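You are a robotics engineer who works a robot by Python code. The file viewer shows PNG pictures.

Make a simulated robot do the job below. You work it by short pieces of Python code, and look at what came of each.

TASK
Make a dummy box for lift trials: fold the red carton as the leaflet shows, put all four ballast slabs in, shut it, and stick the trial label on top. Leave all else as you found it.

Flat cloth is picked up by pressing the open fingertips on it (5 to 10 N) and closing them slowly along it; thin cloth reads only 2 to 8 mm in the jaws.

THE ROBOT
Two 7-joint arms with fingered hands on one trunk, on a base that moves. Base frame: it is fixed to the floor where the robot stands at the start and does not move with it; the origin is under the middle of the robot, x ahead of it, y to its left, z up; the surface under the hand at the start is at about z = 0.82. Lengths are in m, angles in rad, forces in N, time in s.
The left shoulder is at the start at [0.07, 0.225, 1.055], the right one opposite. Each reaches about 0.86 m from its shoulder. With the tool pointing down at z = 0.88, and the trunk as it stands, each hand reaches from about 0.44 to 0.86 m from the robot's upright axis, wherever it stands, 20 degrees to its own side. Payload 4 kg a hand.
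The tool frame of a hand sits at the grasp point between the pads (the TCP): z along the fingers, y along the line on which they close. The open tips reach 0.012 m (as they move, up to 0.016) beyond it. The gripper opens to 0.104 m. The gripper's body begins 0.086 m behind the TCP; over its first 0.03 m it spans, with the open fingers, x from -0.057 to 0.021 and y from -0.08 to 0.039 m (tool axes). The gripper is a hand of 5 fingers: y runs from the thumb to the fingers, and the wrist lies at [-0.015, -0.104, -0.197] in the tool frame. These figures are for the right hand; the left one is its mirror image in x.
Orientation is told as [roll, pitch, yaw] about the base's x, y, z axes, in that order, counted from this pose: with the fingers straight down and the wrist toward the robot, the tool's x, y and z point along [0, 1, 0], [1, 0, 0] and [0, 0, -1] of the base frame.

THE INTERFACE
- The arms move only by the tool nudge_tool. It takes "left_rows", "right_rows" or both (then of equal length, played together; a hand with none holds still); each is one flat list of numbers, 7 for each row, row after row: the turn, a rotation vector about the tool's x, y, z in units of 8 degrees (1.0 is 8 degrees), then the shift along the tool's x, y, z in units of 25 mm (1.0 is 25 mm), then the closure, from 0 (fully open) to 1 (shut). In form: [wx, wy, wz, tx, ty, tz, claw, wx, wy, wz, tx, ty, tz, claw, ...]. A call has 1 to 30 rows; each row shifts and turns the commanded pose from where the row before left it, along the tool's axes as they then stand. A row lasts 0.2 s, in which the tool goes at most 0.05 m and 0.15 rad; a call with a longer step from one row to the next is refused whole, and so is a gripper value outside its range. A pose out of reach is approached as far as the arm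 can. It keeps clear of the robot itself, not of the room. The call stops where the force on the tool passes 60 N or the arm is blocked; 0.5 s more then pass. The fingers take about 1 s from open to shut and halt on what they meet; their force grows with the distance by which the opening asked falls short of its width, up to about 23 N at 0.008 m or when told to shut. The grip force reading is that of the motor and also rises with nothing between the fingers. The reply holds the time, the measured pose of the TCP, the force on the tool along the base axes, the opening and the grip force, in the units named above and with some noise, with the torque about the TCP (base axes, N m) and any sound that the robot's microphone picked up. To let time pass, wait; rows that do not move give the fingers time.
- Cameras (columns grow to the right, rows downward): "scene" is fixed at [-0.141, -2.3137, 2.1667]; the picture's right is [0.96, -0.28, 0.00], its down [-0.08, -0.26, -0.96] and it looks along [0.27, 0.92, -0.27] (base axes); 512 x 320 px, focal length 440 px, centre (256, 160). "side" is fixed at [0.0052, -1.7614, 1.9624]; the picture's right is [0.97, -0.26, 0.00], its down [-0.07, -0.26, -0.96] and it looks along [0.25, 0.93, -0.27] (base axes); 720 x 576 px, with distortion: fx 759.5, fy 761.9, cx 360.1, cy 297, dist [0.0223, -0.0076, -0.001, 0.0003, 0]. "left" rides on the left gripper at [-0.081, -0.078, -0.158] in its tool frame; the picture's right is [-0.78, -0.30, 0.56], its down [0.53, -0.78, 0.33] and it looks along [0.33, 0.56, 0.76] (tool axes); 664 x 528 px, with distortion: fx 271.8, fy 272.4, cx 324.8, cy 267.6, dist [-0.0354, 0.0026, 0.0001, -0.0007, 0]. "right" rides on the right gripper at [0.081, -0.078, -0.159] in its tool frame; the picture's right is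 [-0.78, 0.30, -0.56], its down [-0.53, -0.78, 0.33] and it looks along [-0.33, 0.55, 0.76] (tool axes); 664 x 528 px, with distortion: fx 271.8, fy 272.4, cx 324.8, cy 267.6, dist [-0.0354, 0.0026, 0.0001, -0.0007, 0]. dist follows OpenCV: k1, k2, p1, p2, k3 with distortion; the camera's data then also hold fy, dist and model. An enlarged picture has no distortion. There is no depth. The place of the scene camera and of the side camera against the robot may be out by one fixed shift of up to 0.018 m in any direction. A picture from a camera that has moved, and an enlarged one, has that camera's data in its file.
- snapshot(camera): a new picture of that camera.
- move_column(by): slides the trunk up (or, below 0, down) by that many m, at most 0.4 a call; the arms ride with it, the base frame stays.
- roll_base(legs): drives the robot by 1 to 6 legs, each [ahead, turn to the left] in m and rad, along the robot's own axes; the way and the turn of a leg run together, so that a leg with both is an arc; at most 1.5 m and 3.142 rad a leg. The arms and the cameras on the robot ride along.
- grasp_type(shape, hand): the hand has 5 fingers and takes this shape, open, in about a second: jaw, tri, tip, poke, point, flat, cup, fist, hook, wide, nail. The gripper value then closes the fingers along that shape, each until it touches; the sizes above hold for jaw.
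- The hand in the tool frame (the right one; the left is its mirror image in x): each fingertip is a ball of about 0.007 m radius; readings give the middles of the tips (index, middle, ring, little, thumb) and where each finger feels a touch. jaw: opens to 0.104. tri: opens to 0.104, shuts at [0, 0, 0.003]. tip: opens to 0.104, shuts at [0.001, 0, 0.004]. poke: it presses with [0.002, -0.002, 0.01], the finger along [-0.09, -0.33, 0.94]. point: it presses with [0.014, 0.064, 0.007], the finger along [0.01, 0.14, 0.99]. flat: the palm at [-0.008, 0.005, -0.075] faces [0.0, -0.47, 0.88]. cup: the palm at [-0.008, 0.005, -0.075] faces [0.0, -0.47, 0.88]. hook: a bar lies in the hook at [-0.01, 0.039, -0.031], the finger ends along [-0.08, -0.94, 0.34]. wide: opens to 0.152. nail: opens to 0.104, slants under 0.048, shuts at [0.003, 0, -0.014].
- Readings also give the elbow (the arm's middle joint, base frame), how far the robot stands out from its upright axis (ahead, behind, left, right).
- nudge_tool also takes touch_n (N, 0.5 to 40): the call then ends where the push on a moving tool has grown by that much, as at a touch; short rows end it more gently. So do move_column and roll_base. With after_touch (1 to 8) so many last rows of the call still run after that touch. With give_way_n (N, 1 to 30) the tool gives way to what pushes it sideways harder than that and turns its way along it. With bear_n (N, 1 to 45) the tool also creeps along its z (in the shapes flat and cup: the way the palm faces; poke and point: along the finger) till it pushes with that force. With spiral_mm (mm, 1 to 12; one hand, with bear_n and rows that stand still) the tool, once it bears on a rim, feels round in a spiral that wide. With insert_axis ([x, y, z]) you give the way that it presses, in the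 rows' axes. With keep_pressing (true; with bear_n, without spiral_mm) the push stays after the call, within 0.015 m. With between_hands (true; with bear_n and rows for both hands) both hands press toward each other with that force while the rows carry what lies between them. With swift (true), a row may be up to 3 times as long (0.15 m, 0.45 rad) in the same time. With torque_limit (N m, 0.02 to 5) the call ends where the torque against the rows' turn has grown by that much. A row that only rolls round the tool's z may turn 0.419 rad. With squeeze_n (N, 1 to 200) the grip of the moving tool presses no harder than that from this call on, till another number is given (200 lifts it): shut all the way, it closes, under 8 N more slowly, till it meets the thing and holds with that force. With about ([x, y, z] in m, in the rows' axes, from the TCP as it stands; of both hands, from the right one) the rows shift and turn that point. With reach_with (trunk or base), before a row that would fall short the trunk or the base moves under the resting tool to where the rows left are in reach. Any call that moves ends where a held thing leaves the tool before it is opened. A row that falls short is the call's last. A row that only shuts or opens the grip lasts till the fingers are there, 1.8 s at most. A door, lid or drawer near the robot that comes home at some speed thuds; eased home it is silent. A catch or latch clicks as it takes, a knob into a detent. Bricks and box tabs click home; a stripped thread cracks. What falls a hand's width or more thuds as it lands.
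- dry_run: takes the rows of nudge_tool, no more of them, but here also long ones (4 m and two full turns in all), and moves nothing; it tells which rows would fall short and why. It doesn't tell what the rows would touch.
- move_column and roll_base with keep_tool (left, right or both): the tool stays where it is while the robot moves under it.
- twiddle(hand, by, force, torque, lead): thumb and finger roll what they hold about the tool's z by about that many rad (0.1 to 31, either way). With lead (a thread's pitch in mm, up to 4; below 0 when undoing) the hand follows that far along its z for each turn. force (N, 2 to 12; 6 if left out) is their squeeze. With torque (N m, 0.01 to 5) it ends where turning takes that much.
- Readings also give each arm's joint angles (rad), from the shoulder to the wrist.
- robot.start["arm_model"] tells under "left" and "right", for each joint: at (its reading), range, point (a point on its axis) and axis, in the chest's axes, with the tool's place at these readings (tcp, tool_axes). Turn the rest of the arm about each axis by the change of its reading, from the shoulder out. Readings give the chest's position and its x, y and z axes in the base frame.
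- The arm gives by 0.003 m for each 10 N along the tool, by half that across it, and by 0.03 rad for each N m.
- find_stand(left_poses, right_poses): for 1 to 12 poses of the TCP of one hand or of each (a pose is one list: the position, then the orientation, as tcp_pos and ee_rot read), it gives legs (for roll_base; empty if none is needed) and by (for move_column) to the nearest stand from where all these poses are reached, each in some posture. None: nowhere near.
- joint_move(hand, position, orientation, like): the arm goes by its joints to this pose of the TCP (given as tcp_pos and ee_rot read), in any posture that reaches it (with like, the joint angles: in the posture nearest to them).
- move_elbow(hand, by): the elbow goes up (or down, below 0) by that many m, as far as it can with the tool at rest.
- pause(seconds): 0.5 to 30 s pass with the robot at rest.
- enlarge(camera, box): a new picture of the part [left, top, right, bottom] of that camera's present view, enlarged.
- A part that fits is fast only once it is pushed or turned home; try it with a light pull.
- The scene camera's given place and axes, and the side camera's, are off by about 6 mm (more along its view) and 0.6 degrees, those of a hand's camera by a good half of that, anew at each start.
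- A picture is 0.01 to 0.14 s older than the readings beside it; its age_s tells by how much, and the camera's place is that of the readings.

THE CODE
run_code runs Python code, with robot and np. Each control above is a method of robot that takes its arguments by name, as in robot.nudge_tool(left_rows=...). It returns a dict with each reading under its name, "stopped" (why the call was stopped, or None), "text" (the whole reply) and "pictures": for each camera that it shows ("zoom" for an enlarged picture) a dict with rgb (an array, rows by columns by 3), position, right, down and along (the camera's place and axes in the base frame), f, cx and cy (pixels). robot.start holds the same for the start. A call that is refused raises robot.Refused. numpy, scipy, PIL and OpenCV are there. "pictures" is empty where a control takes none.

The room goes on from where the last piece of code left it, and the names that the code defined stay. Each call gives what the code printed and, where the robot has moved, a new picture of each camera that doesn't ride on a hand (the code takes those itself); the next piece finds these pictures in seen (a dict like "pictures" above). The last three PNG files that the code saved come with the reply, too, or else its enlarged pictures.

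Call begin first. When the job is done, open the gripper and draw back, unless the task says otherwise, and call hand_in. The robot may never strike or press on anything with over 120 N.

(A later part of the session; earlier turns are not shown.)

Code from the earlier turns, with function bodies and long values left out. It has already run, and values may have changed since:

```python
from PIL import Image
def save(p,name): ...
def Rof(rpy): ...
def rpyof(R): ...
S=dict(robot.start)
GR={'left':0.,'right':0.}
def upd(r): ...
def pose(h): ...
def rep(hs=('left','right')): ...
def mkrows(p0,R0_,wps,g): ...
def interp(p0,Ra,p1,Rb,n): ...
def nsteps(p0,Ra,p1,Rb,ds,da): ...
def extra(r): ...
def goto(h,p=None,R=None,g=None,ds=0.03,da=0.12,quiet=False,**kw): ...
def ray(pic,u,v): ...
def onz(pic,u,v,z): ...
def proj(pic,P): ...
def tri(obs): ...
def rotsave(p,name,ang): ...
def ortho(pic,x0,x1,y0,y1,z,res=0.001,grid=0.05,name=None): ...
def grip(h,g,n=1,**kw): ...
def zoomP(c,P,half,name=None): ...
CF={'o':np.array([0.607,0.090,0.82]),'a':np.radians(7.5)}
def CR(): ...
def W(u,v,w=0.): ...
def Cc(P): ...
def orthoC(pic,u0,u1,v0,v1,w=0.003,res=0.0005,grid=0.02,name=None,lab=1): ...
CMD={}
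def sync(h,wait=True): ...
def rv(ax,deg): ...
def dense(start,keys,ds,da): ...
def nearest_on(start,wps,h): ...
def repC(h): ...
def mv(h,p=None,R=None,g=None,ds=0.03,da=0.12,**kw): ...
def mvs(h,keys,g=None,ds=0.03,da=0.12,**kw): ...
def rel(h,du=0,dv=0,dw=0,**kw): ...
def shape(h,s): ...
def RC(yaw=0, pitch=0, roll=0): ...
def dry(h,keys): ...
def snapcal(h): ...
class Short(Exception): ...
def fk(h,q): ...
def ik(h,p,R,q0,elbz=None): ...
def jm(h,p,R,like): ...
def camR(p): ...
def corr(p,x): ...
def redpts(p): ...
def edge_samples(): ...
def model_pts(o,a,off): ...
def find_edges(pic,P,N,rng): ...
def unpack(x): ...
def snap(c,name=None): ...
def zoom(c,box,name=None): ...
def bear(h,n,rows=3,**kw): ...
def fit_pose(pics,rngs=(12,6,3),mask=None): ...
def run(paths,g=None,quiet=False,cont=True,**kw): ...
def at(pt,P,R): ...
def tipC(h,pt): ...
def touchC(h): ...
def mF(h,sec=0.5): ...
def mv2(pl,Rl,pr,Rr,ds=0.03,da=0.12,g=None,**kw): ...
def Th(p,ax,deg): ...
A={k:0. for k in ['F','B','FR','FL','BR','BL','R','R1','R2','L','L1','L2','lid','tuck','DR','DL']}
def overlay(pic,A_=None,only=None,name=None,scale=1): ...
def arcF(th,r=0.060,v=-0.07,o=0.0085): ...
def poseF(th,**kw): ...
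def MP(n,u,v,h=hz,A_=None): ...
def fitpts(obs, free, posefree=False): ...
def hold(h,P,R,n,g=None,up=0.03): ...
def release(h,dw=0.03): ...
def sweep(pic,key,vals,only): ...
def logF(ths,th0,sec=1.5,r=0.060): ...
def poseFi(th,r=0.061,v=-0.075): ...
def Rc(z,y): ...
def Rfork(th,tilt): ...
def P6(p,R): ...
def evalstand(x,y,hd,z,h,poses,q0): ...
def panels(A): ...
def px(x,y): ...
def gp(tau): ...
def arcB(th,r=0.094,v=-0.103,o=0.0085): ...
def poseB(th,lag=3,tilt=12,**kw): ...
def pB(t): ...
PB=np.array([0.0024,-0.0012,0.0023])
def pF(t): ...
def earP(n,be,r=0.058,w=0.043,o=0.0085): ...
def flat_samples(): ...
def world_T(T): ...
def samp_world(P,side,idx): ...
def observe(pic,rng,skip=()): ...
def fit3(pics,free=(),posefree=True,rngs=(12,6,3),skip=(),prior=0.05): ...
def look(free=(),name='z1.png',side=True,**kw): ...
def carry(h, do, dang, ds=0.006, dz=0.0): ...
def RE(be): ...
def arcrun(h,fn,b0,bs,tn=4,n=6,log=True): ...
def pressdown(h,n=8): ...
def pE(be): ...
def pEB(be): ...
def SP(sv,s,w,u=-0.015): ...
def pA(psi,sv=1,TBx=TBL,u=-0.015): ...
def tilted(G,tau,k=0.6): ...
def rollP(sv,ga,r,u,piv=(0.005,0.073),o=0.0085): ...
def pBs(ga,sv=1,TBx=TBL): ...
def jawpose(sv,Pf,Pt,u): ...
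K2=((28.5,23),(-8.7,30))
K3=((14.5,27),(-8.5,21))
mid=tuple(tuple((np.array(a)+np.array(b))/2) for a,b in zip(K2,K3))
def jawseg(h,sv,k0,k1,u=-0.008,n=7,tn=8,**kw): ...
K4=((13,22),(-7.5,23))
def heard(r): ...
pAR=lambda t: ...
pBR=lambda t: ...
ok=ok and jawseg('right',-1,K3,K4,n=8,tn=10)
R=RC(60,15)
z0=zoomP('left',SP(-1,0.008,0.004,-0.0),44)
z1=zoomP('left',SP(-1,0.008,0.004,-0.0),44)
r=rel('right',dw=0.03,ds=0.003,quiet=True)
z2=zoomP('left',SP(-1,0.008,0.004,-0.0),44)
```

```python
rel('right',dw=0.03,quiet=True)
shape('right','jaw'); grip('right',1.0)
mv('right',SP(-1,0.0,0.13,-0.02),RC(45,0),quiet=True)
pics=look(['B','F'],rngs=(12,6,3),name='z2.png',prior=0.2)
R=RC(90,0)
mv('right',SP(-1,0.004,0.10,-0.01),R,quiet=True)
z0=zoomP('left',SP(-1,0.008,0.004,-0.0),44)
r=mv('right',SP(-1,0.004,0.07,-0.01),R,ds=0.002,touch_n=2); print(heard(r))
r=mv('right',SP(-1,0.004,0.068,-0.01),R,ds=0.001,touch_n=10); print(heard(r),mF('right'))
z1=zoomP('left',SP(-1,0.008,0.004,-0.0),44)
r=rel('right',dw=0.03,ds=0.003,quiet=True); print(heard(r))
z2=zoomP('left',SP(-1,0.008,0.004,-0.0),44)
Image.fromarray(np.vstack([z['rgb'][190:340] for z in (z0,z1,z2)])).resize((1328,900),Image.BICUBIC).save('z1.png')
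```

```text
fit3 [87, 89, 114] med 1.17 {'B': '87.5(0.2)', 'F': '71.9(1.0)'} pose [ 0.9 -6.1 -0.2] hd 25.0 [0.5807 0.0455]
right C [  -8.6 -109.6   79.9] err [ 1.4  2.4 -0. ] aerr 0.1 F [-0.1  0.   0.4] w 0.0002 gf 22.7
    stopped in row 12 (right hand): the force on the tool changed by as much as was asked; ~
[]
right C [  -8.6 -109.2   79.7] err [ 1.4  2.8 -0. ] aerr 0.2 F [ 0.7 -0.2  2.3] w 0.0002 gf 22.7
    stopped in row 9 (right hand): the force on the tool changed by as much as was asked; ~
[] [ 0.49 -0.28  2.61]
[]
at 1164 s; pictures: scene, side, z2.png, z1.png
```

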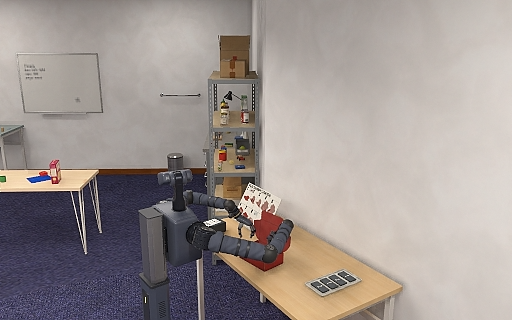

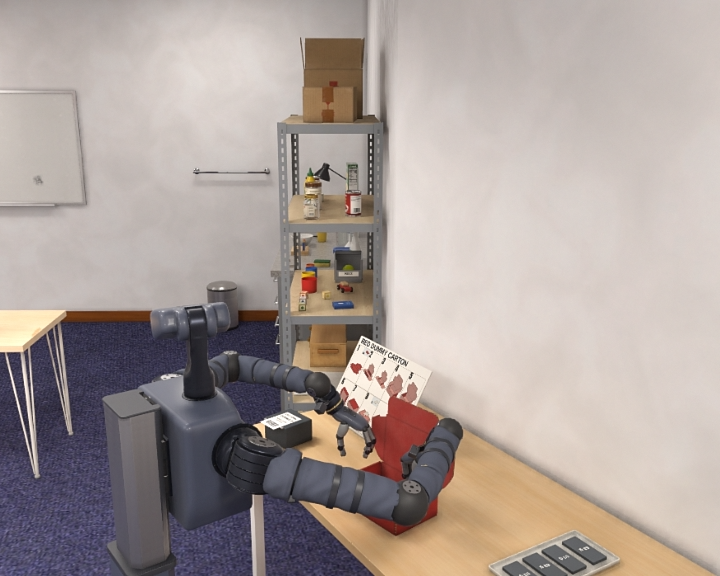

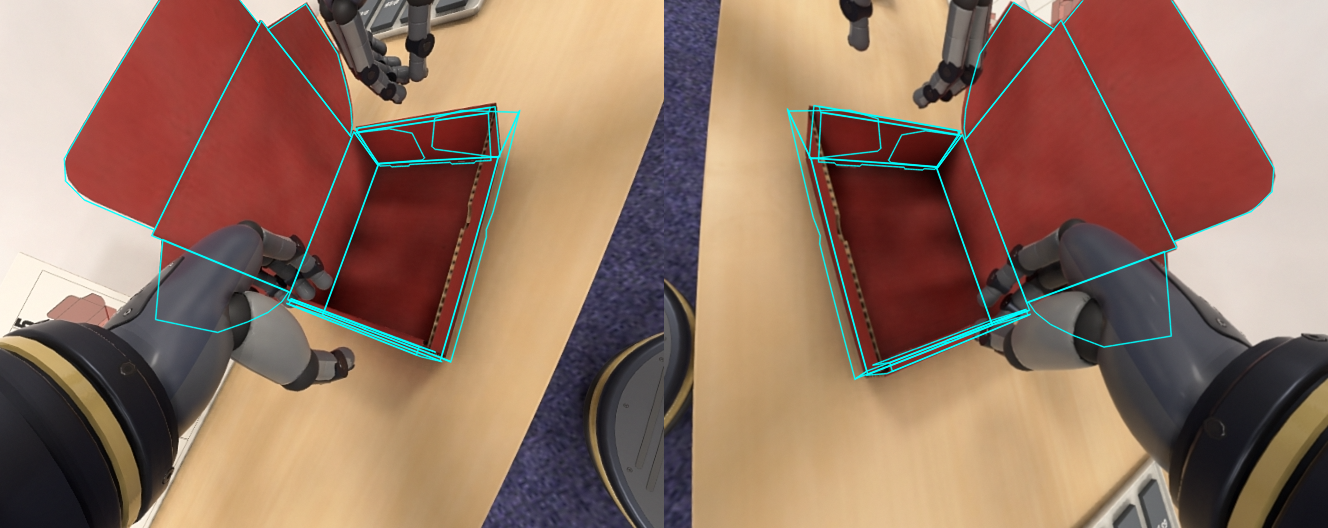

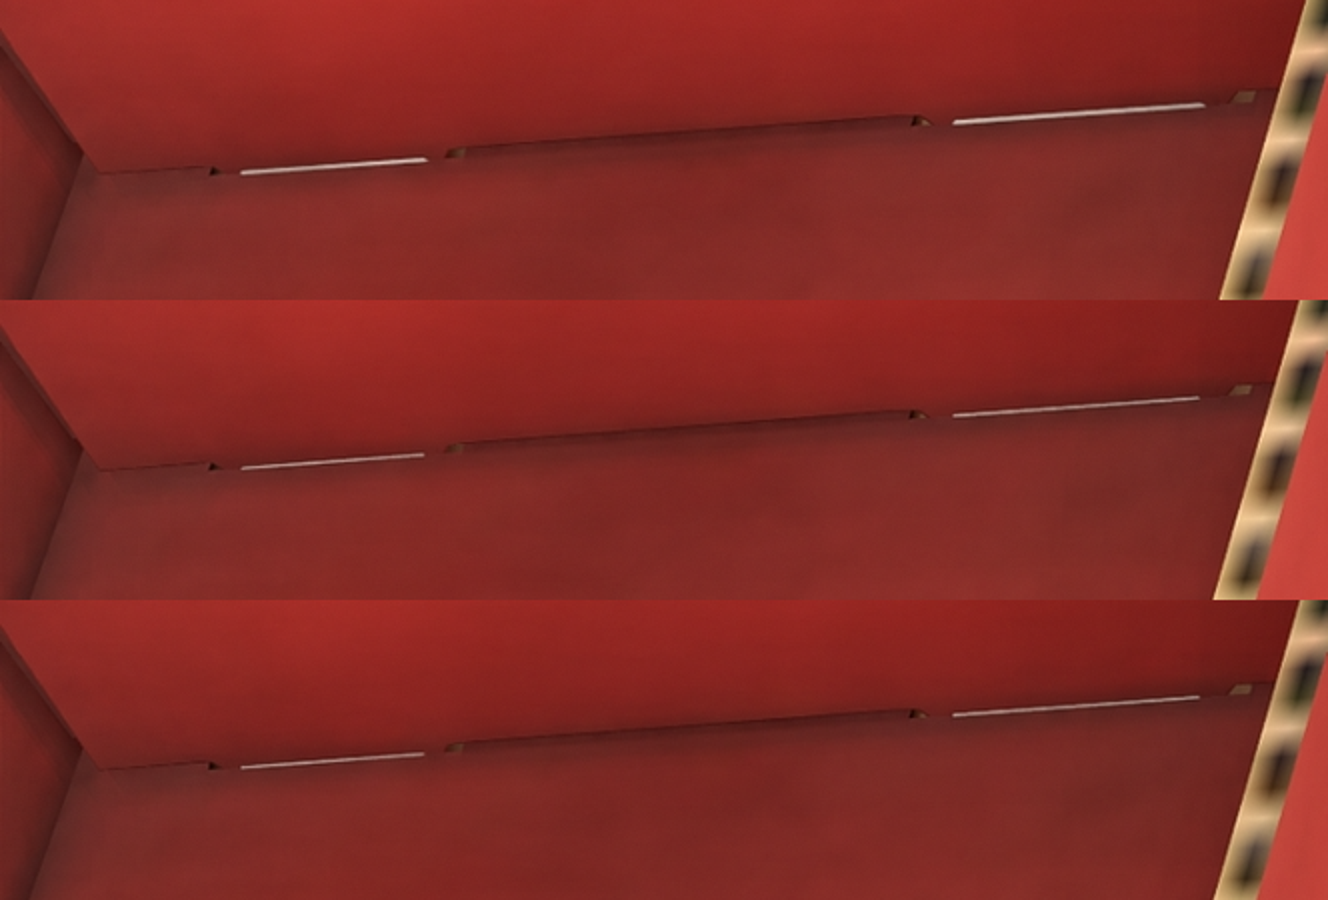

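```python
A['F']=88
def rimpress(h,sv):
    R=RC(-90*sv,0); o='left' if h=='right' else 'right'
    mv(h,SP(sv,0.0035,0.10,-0.01),R,quiet=True)
    z0=zoomP(o,SP(sv,0.008,0.004,-0.0),44)
    r=mv(h,SP(sv,0.0035,0.07,-0.01),R,ds=0.002,touch_n=3,quiet=True); print(heard(r))
    r=bear(h,14,rows=8)
    r=rel(h,dw=0.04,ds=0.004,quiet=True); print(heard(r)); sync(h)
    z2=zoomP(o,SP(sv,0.008,0.004,-0.0),44)
    return [z['rgb'][190:340] for z in (z0,z2)]
mv('right',SP(-1,0.0,0.13,-0.02),RC(45,0),quiet=True)
pics=look([],rngs=(8,4,3),name='z2.png',prior=0.2)
ims=rimpress('right',-1)
mv('right',SP(-1,0.0,0.13,-0.02),RC(45,0),quiet=True)
grip('left',1.0); pics=look([],rngs=(8,4,3),name='z2.png',prior=0.2)
ims+=rimpress('left',1)
Image.fromarray(np.vstack(ims)).resize((1328,1200),Image.BICUBIC).save('z1.png')
```

```text
fit3 [112, 111, 129] med 0.90 {} pose [-0.8 -3.   0.5] hd 25.5 [0.5812 0.0425]
[]
right C [ -10.2 -109.3   79.5] err [-0.2  3.2  4.2] aerr 0.5 F [-3.   1.2 13.7] w 0.0002 gf 22.9
    left_mean force: [0.01, 0.03, 0.06] | right_mean force: [-2.32, -0.07, 11.23] | right_touch: [[0.0068, -0.0015, 0.0023], -, -, -, -] | right joints allow a turn about the tool's z of: [3.665, -1.92]
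[]
fit3 [111, 107, 119] med 0.94 {} pose [0.  0.5 0.1] hd 25.6 [0.581  0.0429]
[]
left C [-11.8 110.   81.9] err [-1.8 -2.5  4.2] aerr 0.6 F [-0.8 -0.3 13.6] w 0.0 gf 4.9
    left_mean force: [-0.02, -0.23, 11.27] | left_touch: [-, [0.0068, -0.0033, 0.0066], -, -, -] | right_mean force: [0.16, -0.02, 0.09] | left joints allow a turn about the tool's z of: [2.269, -3.491]
[]
at 1190 s; pictures: scene, side, z2.png, z1.png
```

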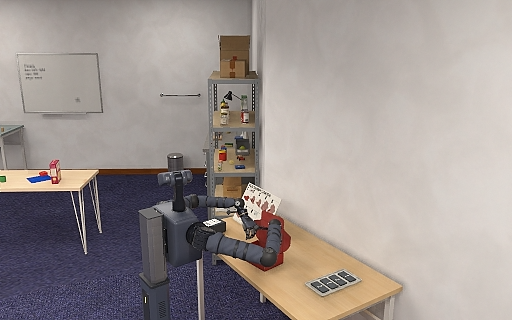

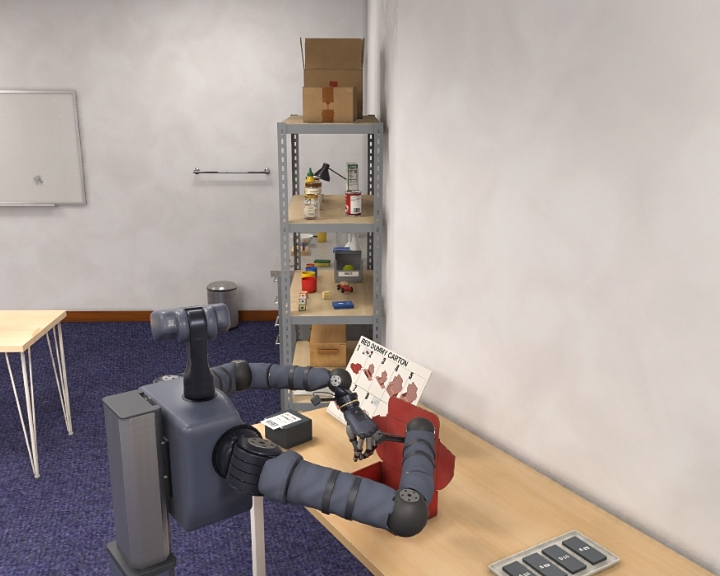

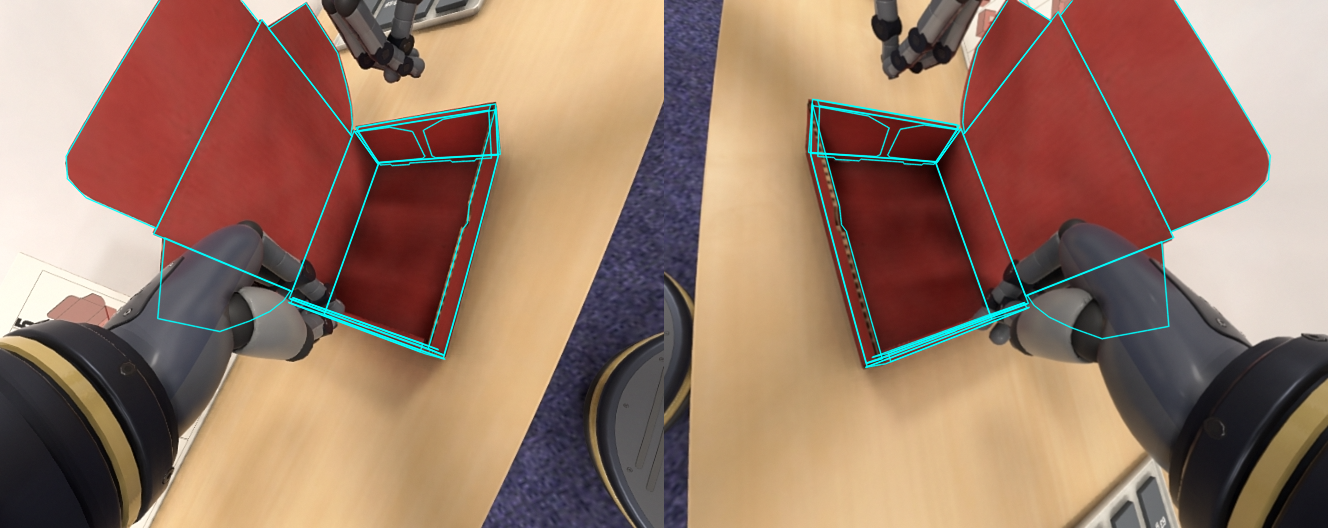

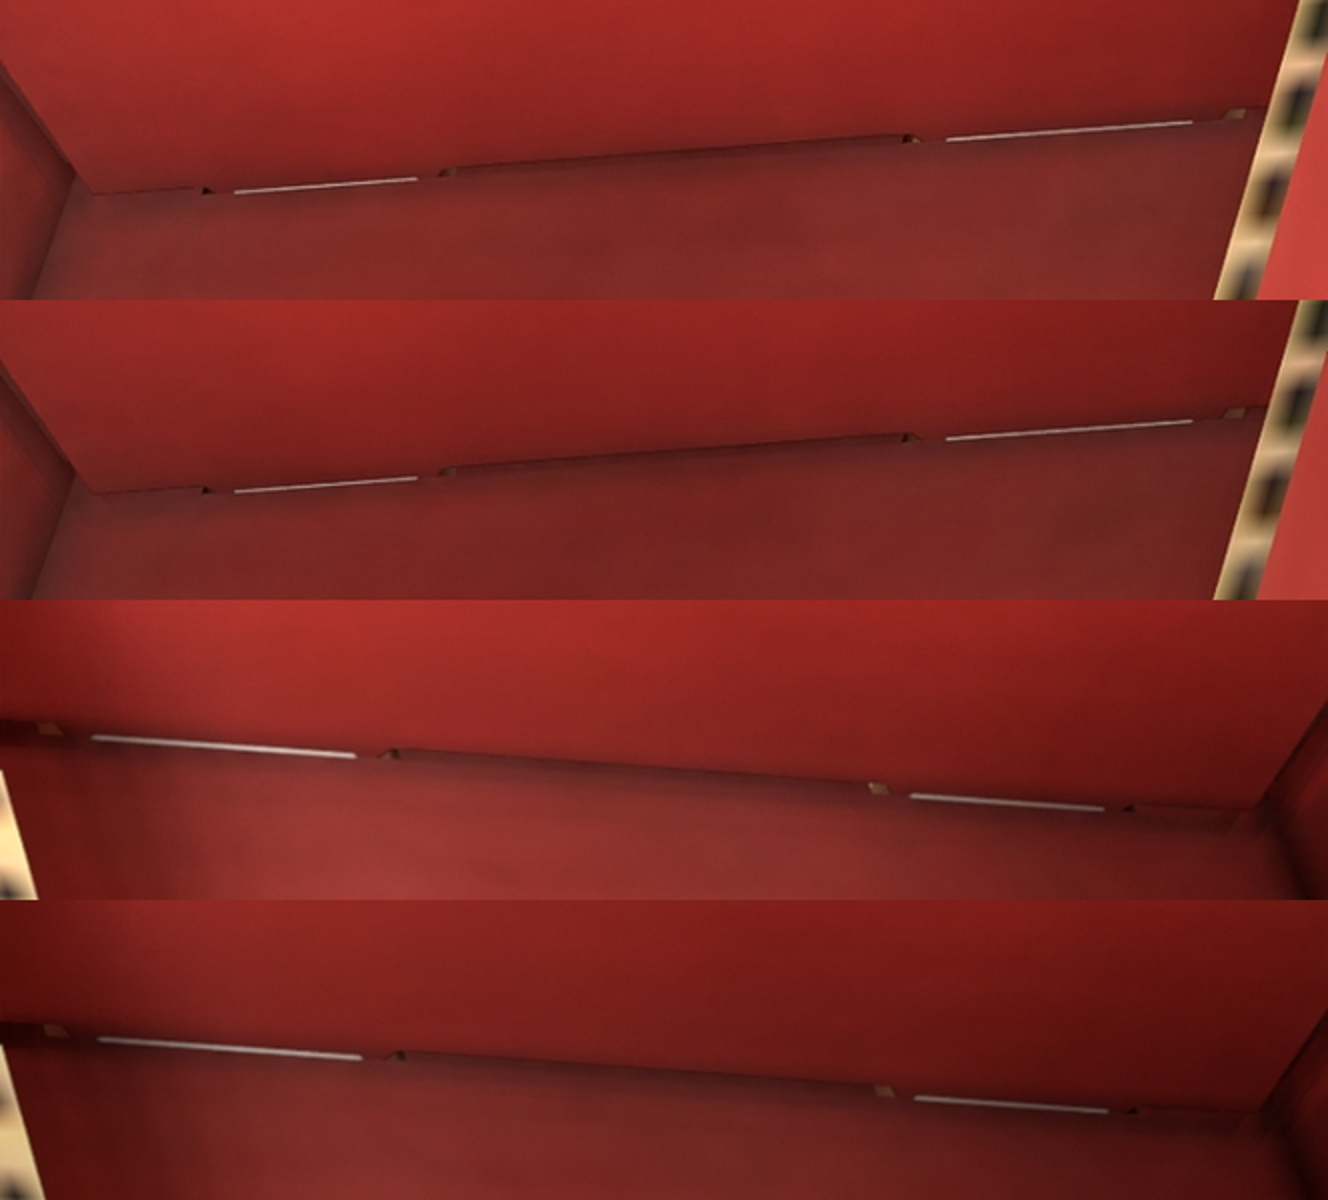

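```python
import inspect
print({k:(v if not isinstance(v,dict) else '...') for k,v in S.items() if k not in('pictures','text')})
print(CF, A)
p=snap('side','side.png'); p2=snap('right','r.png'); p3=snap('left','l.png')
```

```text
{'stopped': None, 'time': 1190.5, 'left_tcp_pos': [0.523, 0.1399, 0.9333], 'left_ee_rot': [0.001, -0.004, -1.128], 'left_force': [0.5, 0.4, 0.4], 'left_ft_torque': [-0.03, 0.02, -0.02], 'left_width': 0.0, 'left_grip_force': 23.1, 'left_shape': 'jaw', 'left_fingertips': [[-0.0107, -0.0033, 0.0012], [0.0101, -0.001, 0.0026], [0.0272, 0.0034, 0.0016], [0.0421, 0.0042, -0.0122], [-0.0003, 0.0094, -0.0042]], 'left_joint angles': [1.361, 0.6, -1.398, 1.539, 1.777, -1.084, -0.661], 'left_elbow': [0.2175, 0.3851, 1.1181], 'right_tcp_pos': [0.6116, -0.0682, 0.9495], 'right_ee_rot': [0.005, 0.001, 1.229], 'right_force': [-0.1, 0.6, 0.1], 'right_ft_torque': [0.0, 0.0, 0.0], 'right_width': 0.0002, 'right_grip_force': 23.4, 'right_shape': 'jaw', 'right_fingertips': [[0.006, -0.0015, 0.001], [-0.0111, -0.0041, -0.0004], [-0.0275, -0.0006, -0.0018], [-0.0434, 0.0048, -0.013], [-0.0018, 0.018, -0.0073]], 'right_joint angles': [1.255, 0.92, -1.236, 1.794, 1.428, -1.045, -0.035], 'right_elbow': [0.4623, -0.4532, 1.116], 'trunk travel left (down, up)': [-0.67, 0.27], 'robot x, y, heading': [0.0342, -0.1069, 0.368], 'stands out': [0.617, 0.27, 0.468, 0.551], 'chest position': [0.0353, -0.1076, 1.175], 'chest axes': [[0.9335, 0.3586, -0.0002], [-0.3586, 0.9335, 0.0], [0.0002, 0.0, 1.0]], 'arm_model': '...', "left joints allow a turn about the tool's z of": [2.269, -3.491], "right joints allow a turn about the tool's z of": [2.967, -2.793], 'left_mean force': [-0.18, 0.15, 0.42], 'right_mean force': [-0.03, 0.18, -0.24], 'right_touch': [[0.0068, -0.0015, 0.0023], None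, None, None, None], 'stopped in row 22 (right hand)': "the force on the tool changed by as much as was asked; the commanded pose now lies on the row's line, as far along as the tool got", 'stopped in row 14 (right hand)': "the force on the tool changed by as much as was asked; the commanded pose now lies on the row's line, as far along as the tool got", 'stopped in row 12 (right hand)': "the force on the tool changed by as much as was asked; the commanded pose now lies on the row's line, as far along as the tool got", 'stopped in row 13 (right hand)': "the force on the tool changed by as much as was asked; the commanded pose now lies on the row's line, as far along as the tool got", 'right hand out of reach, approached as far as the arm can': 'row 1 (row 1: joint 7 at its end (1 is at the shoulder); short by 0.016 m and 0.122 rad)', 'left_touch': [None, [0.0068, -0.0033, 0.0066], None, None, None], 'stopped in row 8 (left hand)': "the force on the tool changed by as much as was asked; the commanded pose now lies on the row's line, as far along as the tool got", 'left_still pressing with': 16, 'stopped in row 2 (left hand)': 'the held thing left the tool; the commanded pose is now the measured one', 'stopped in row 10 (left hand)': "the force on the tool changed by as much as was asked; the commanded pose now lies on the row's line, as far along as the tool got", 'stopped in row 9 (left hand)': "the force on the tool changed by as much as was asked; the commanded pose now lies on the row's line, as far along as the tool got", 'stopped in row 10 (right hand)': "the force on the tool changed by as much as was asked; the commanded pose now lies on the row's line, as far along as the tool got", 'stopped in row 18 (left hand)': "the force on the tool changed by as much as was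 asked; the commanded pose now lies on the row's line, as far along as the tool got", 'stopped in row 8 (right hand)': "the force on the tool changed by as much as was asked; the commanded pose now lies on the row's line, as far along as the tool got", 'stopped in row 12 (left hand)': "the force on the tool changed by as much as was asked; the commanded pose now lies on the row's line, as far along as the tool got", 'stopped in row 6 (left hand)': "the force on the tool changed by as much as was asked; the commanded pose now lies on the row's line, as far along as the tool got", 'stopped in row 14 (left hand)': "the force on the tool changed by as much as was asked; the commanded pose now lies on the row's line, as far along as the tool got", 'stopped in row 3 (left hand)': 'the held thing left the tool; the commanded pose is now the measured one', 'stopped in row 11 (left hand)': "the force on the tool changed by as much as was asked; the commanded pose now lies on the row's line, as far along as the tool got", 'stopped in row 4 (left hand)': "the force on the tool changed by as much as was asked; the commanded pose now lies on the row's line, as far along as the tool got", 'left hand out of reach, approached as far as the arm can': 'row 4 (row 4: joint 4 at its end (1 is at the shoulder); short by 0.012 m and 0.035 rad)', 'stopped in row 4 (right hand)': "the force on the tool changed by as much as was asked; the commanded pose now lies on the row's line, as far along as the tool got", 'heard': 'click, click', 'stopped in row 9 (right hand)': "the force on the tool changed by as much as was asked; the commanded pose now lies on the row's line, as far along as the tool got"}
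{'o': array([0.581 , 0.0429, 0.82  ]), 'a': np.float64(0.44598302360743725)} {'F': 88, 'B': 87.54346161219546, 'FR': 90, 'FL': 90, 'BR': 90, 'BL': 90, 'R': 89, 'R1': 90, 'R2': 90, 'L': 89, 'L1': 90, 'L2': 90, 'lid': -0.7616609739947571, 'tuck': 0.0, 'DR': -0.8410413831934569, 'DL': 0.0, 'tilt': 0, 'lift': 0, 'roll': 0}
at 1190 s; pictures: side.png, r.png, l.png
```

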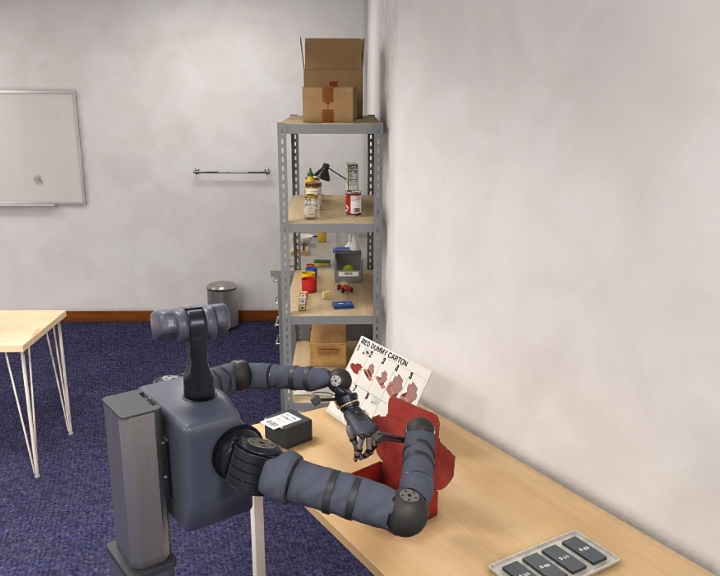

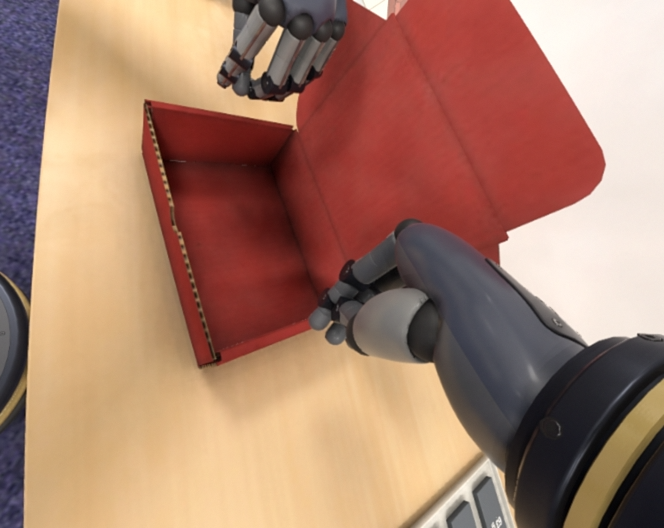

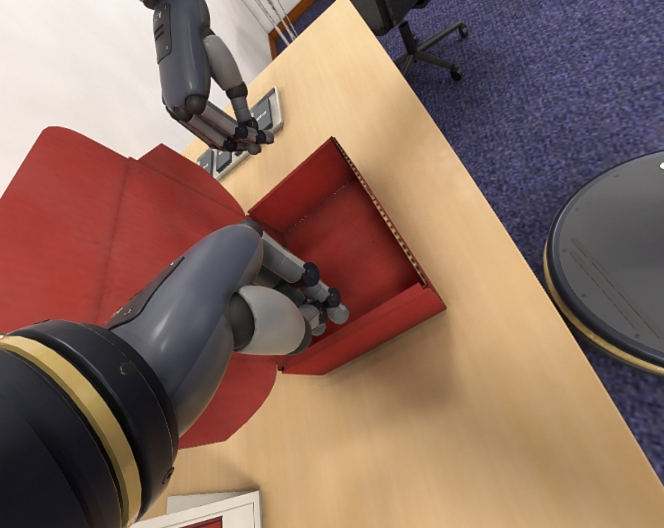

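```python
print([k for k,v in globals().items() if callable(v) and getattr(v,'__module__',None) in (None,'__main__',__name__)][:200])
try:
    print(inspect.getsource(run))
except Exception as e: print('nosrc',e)
print(pose('right'), pose('left'))
print(CMD, GR)
print(RC(0,0,0), Rof([0,0,0]))
zoom('side',[470,480,650,576],'z1.png')
```

```text
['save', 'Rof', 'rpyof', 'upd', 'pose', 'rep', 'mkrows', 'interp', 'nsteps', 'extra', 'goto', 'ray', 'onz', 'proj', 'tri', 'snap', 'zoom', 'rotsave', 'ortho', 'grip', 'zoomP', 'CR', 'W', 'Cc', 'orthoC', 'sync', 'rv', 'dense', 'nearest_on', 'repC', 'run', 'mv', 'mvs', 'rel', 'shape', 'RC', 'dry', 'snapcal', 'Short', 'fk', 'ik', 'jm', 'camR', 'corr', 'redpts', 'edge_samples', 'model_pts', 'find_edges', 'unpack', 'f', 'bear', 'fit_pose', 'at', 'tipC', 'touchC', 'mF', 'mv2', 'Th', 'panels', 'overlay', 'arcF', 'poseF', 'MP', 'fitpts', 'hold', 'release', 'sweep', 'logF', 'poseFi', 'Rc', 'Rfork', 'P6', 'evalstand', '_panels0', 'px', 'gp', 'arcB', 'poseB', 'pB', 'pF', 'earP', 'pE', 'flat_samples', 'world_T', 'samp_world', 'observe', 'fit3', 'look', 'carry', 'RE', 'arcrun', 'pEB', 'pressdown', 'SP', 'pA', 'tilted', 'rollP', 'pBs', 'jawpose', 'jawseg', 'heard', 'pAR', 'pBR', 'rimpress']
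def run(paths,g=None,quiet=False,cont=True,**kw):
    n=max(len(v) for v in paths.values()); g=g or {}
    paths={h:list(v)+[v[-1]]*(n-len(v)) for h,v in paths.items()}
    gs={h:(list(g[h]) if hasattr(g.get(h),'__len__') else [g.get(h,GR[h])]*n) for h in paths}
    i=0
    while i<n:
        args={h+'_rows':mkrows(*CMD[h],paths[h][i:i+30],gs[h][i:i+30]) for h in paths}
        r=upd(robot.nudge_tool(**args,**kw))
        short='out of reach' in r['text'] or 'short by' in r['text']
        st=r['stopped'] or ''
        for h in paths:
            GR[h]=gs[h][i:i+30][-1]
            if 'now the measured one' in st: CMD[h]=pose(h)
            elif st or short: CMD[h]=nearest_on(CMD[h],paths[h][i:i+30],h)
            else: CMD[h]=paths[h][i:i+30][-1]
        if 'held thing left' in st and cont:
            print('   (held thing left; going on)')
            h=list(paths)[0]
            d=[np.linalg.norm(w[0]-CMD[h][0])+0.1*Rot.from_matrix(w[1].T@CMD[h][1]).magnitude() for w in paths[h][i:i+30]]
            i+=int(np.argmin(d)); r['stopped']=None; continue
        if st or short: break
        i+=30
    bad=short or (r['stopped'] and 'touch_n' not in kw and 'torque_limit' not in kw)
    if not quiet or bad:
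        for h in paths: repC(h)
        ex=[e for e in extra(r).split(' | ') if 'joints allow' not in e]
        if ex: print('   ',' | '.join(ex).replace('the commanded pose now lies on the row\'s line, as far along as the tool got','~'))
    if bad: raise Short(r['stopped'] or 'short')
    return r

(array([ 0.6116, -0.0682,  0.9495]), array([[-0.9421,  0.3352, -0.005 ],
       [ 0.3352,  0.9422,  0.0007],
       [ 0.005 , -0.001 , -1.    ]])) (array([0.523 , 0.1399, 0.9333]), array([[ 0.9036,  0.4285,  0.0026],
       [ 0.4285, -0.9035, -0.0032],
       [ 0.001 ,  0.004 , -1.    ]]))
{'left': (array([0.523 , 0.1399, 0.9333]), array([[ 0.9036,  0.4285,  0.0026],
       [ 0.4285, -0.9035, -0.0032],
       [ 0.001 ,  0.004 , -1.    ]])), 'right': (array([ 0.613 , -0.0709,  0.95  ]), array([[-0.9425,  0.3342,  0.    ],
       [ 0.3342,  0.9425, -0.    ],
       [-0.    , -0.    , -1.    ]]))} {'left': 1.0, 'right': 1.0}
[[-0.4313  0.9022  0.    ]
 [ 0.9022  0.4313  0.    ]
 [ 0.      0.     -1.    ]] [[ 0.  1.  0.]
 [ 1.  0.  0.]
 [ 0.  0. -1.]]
at 1190 s; pictures: z1.png
```

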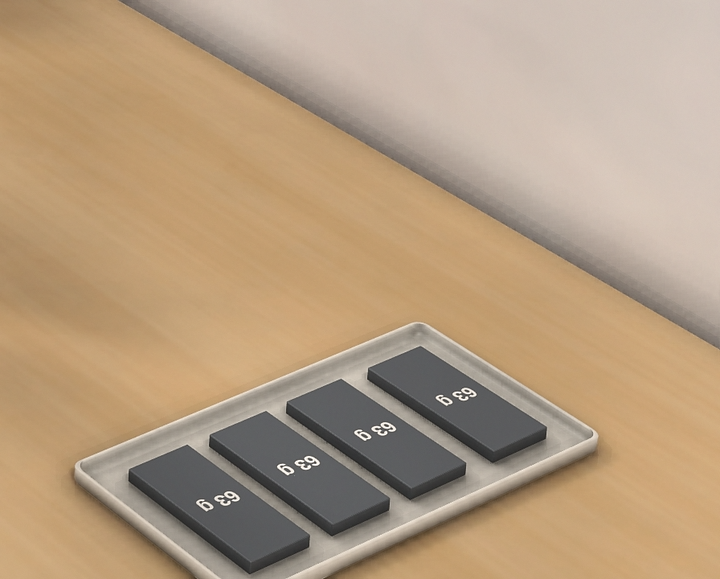

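```python
mv2(W(-0.03,0.12,0.2),None,W(-0.04,-0.14,0.2),None)
Rt=Rof([0,0,np.radians(16)])
print(dry('right',[(np.array([0.78,-0.33,1.0]),Rt)])['text'][:0])
mv2(W(-0.12,0.17,0.22),RC(-45,0),np.array([0.62,-0.28,1.02]),Rt)
mv('right',np.array([0.78,-0.33,0.99]),Rt,g=0.4)
upd(robot.pause(seconds=0.5))
T1=snap('right','r.png'); Ts=zoom('side',[470,480,650,576])
print(S['right_joint angles'],S['right_elbow'])
```

```text
left C [-29.  120.2 200. ] err [1.  0.2 0. ] aerr 0.0 F [0.  0.5 0.6] w 0.0 gf 23.3
right C [ -39.  -137.7  198.1] err [ 1.   2.3 -1.9] aerr 0.3 F [ 0.5  0.1 -0.7] w 0.0002 gf 23.1
every row is in reach
right fingertips at the last pose, as now bent (base frame): [[0.777, -0.323, 0.998], [0.779, -0.339, 1.0], [0.786, -0.354, 1.001], [0.796, -0.368, 1.011], [0.798, -0.325, 1.006]]

left C [-120.2  169.4  219.5] err [-0.2 -0.6 -0.5] aerr 0.4 F [-0.9 -0.1 -0.3] w 0.0 gf 22.7
right C [-105.1 -305.6  198.3] err [-1.   2.6 -1.7] aerr 0.5 F [ 0.1 -0.3  1.2] w 0.0002 gf 23.0
right C [  18.5 -420.1  169.9] err [-0.2  2.2 -0.1] aerr 0.5 F [ 0.3 -0.5 -0.3] w 0.0645 gf 0.1
[1.295, 1.19, -1.159, 1.428, 1.255, -1.096, 0.33] [0.4126, -0.5238, 1.1433]
at 1196 s; pictures: scene, side, r.png
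```

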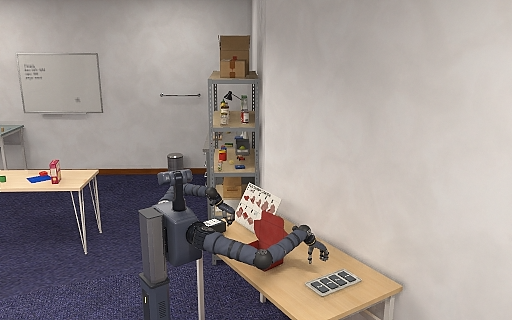

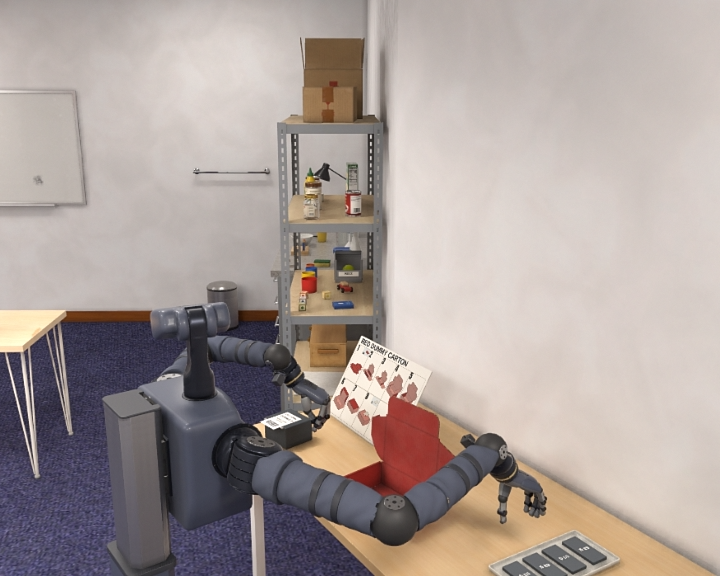

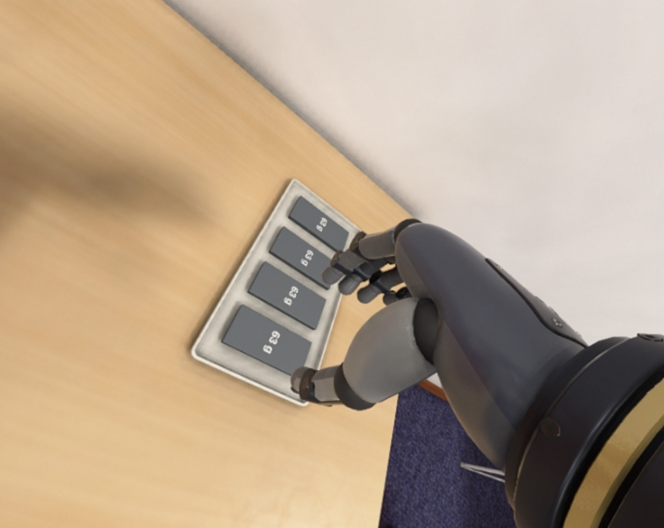

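```python
mv('right',np.array([0.80,-0.40,0.93]),Rt,g=0.4); upd(robot.pause(seconds=0.5))
T2=snap('right'); T2z=zoom('right',[130,130,430,400],'z1.png')
mv('right',np.array([0.70,-0.36,0.92]),Rt,g=0.4); upd(robot.pause(seconds=0.5))
T3=snap('right'); T3z=zoom('right',[180,130,440,340],'z2.png')
ims=[ortho(p,0.70,1.05,-0.44,-0.16,0.834,res=0.0006,grid=0.05) for p in (T1,T2,T3)]
Image.fromarray(np.hstack(ims)).save('o.png')
```

```text
right C [   5.9 -490.4  110.2] err [-0.6  3.6  0.2] aerr 0.4 F [0.3 0.3 0.9] w 0.0645 gf 0.0
right C [ -66.2 -413.2   98.8] err [ 0.2  1.7 -1.2] aerr 0.5 F [ 0.1 -0.4  0.2] w 0.0645 gf 0.1
at 1200 s; pictures: scene, side, z1.png, z2.png, o.png
```

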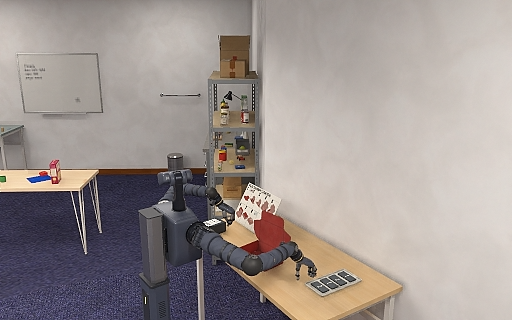

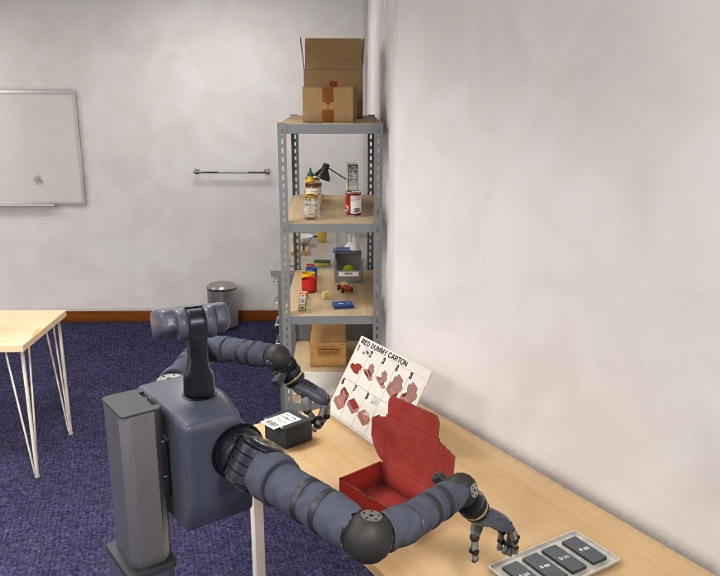

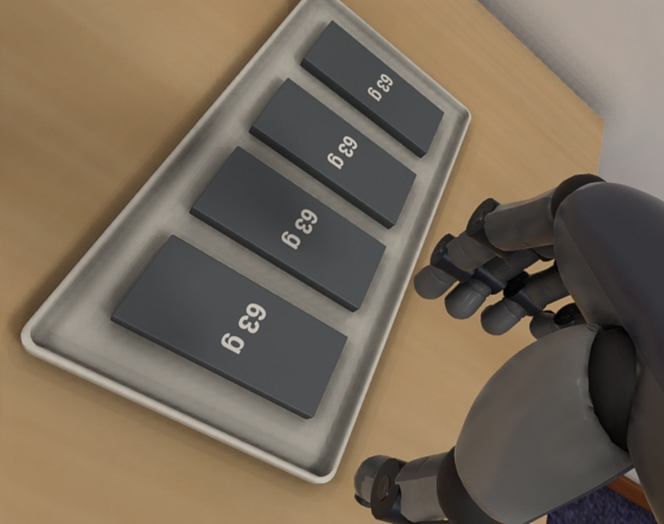

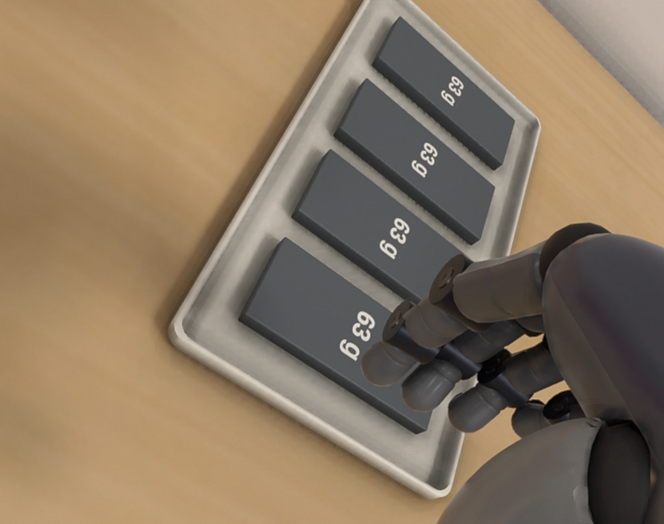

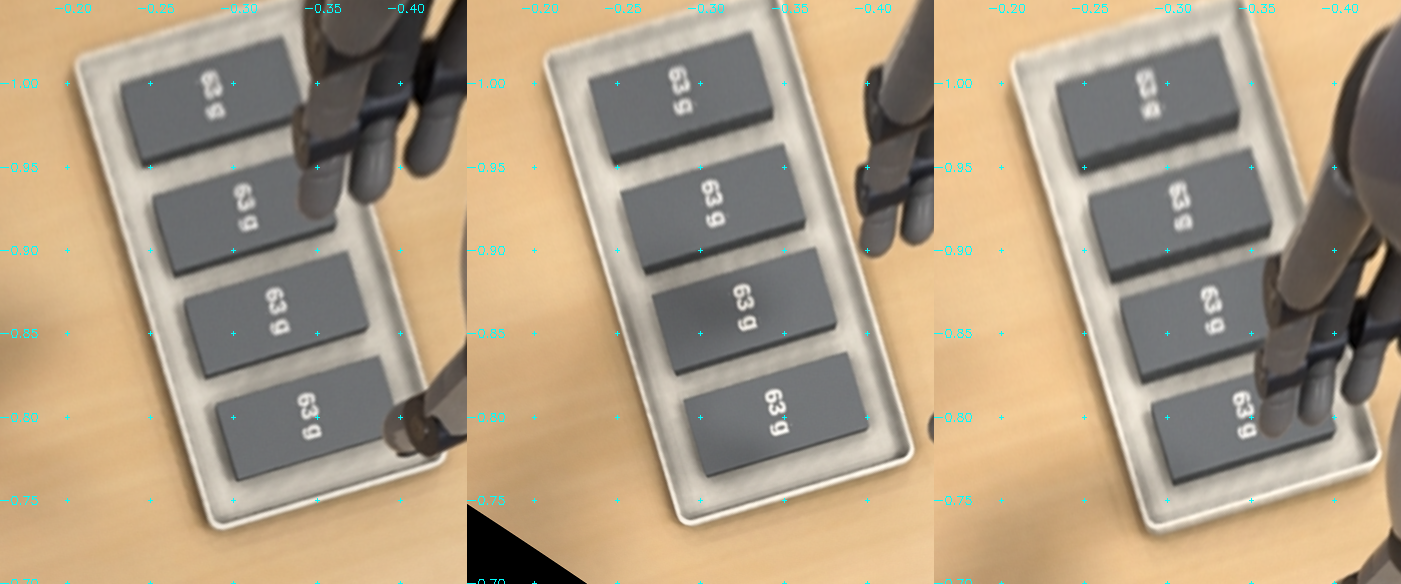

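```python
print(tri([(T2z,171,235),(T3z,286,237)]))
print(tri([(T2z,111,315),(T3z,243,312)]))
print(tri([(T2z,331,20),(T3z,401,16)]))
print(tri([(T2z,444,112),(T3z,515,120)]))
print(tri([(T2z,237,146),(T3z,329,149)]))
print('rim',tri([(T2z,25,338),(T3z,171,330)]), tri([(T2z,470,113),(T3z,540,122)]))
for z in (0.832,0.834,0.836):
    print(z,[onz(T2z,*q,z).round(4)[:2] for q in [(171,235),(111,315),(313,415),(348,337)]])
im=ortho(T2z,0.73,1.05,-0.43,-0.20,0.834,res=0.0003,grid=0.02); Image.fromarray(im).save('o.png')
```

```text
(array([ 0.8098, -0.2903,  0.833 ]), [0.0005842960044753515, 0.0005842960044753376])
(array([ 0.7661, -0.3027,  0.8293]), [0.0002871662843451254, 0.00028716628434529324])
(array([ 1.0009, -0.2332,  0.8347]), [0.0004750615572806343, 0.00047506155728079647])
(array([ 1.0361, -0.3312,  0.8309]), [0.00048276679396034943, 0.00048276679396034103])
(array([ 0.8754, -0.2702,  0.8296]), [0.00045406699151161157, 0.00045406699151170796])
rim (array([ 0.7388, -0.2884,  0.8227]), [0.00027223346724757096, 0.00027223346724759265]) (array([ 1.0617, -0.3454,  0.8304]), [0.0004727866870649354, 0.00047278668706491565])
0.832 [array([ 0.8105, -0.2896]), array([ 0.7656, -0.3029]), array([ 0.796 , -0.4016]), array([ 0.8407, -0.3891])]
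0.834 [array([ 0.8096, -0.29  ]), array([ 0.7651, -0.3031]), array([ 0.7953, -0.4011]), array([ 0.8396, -0.3887])]
0.836 [array([ 0.8088, -0.2904]), array([ 0.7646, -0.3034]), array([ 0.7945, -0.4006]), array([ 0.8385, -0.3883])]
at 1200 s; pictures: o.png
```

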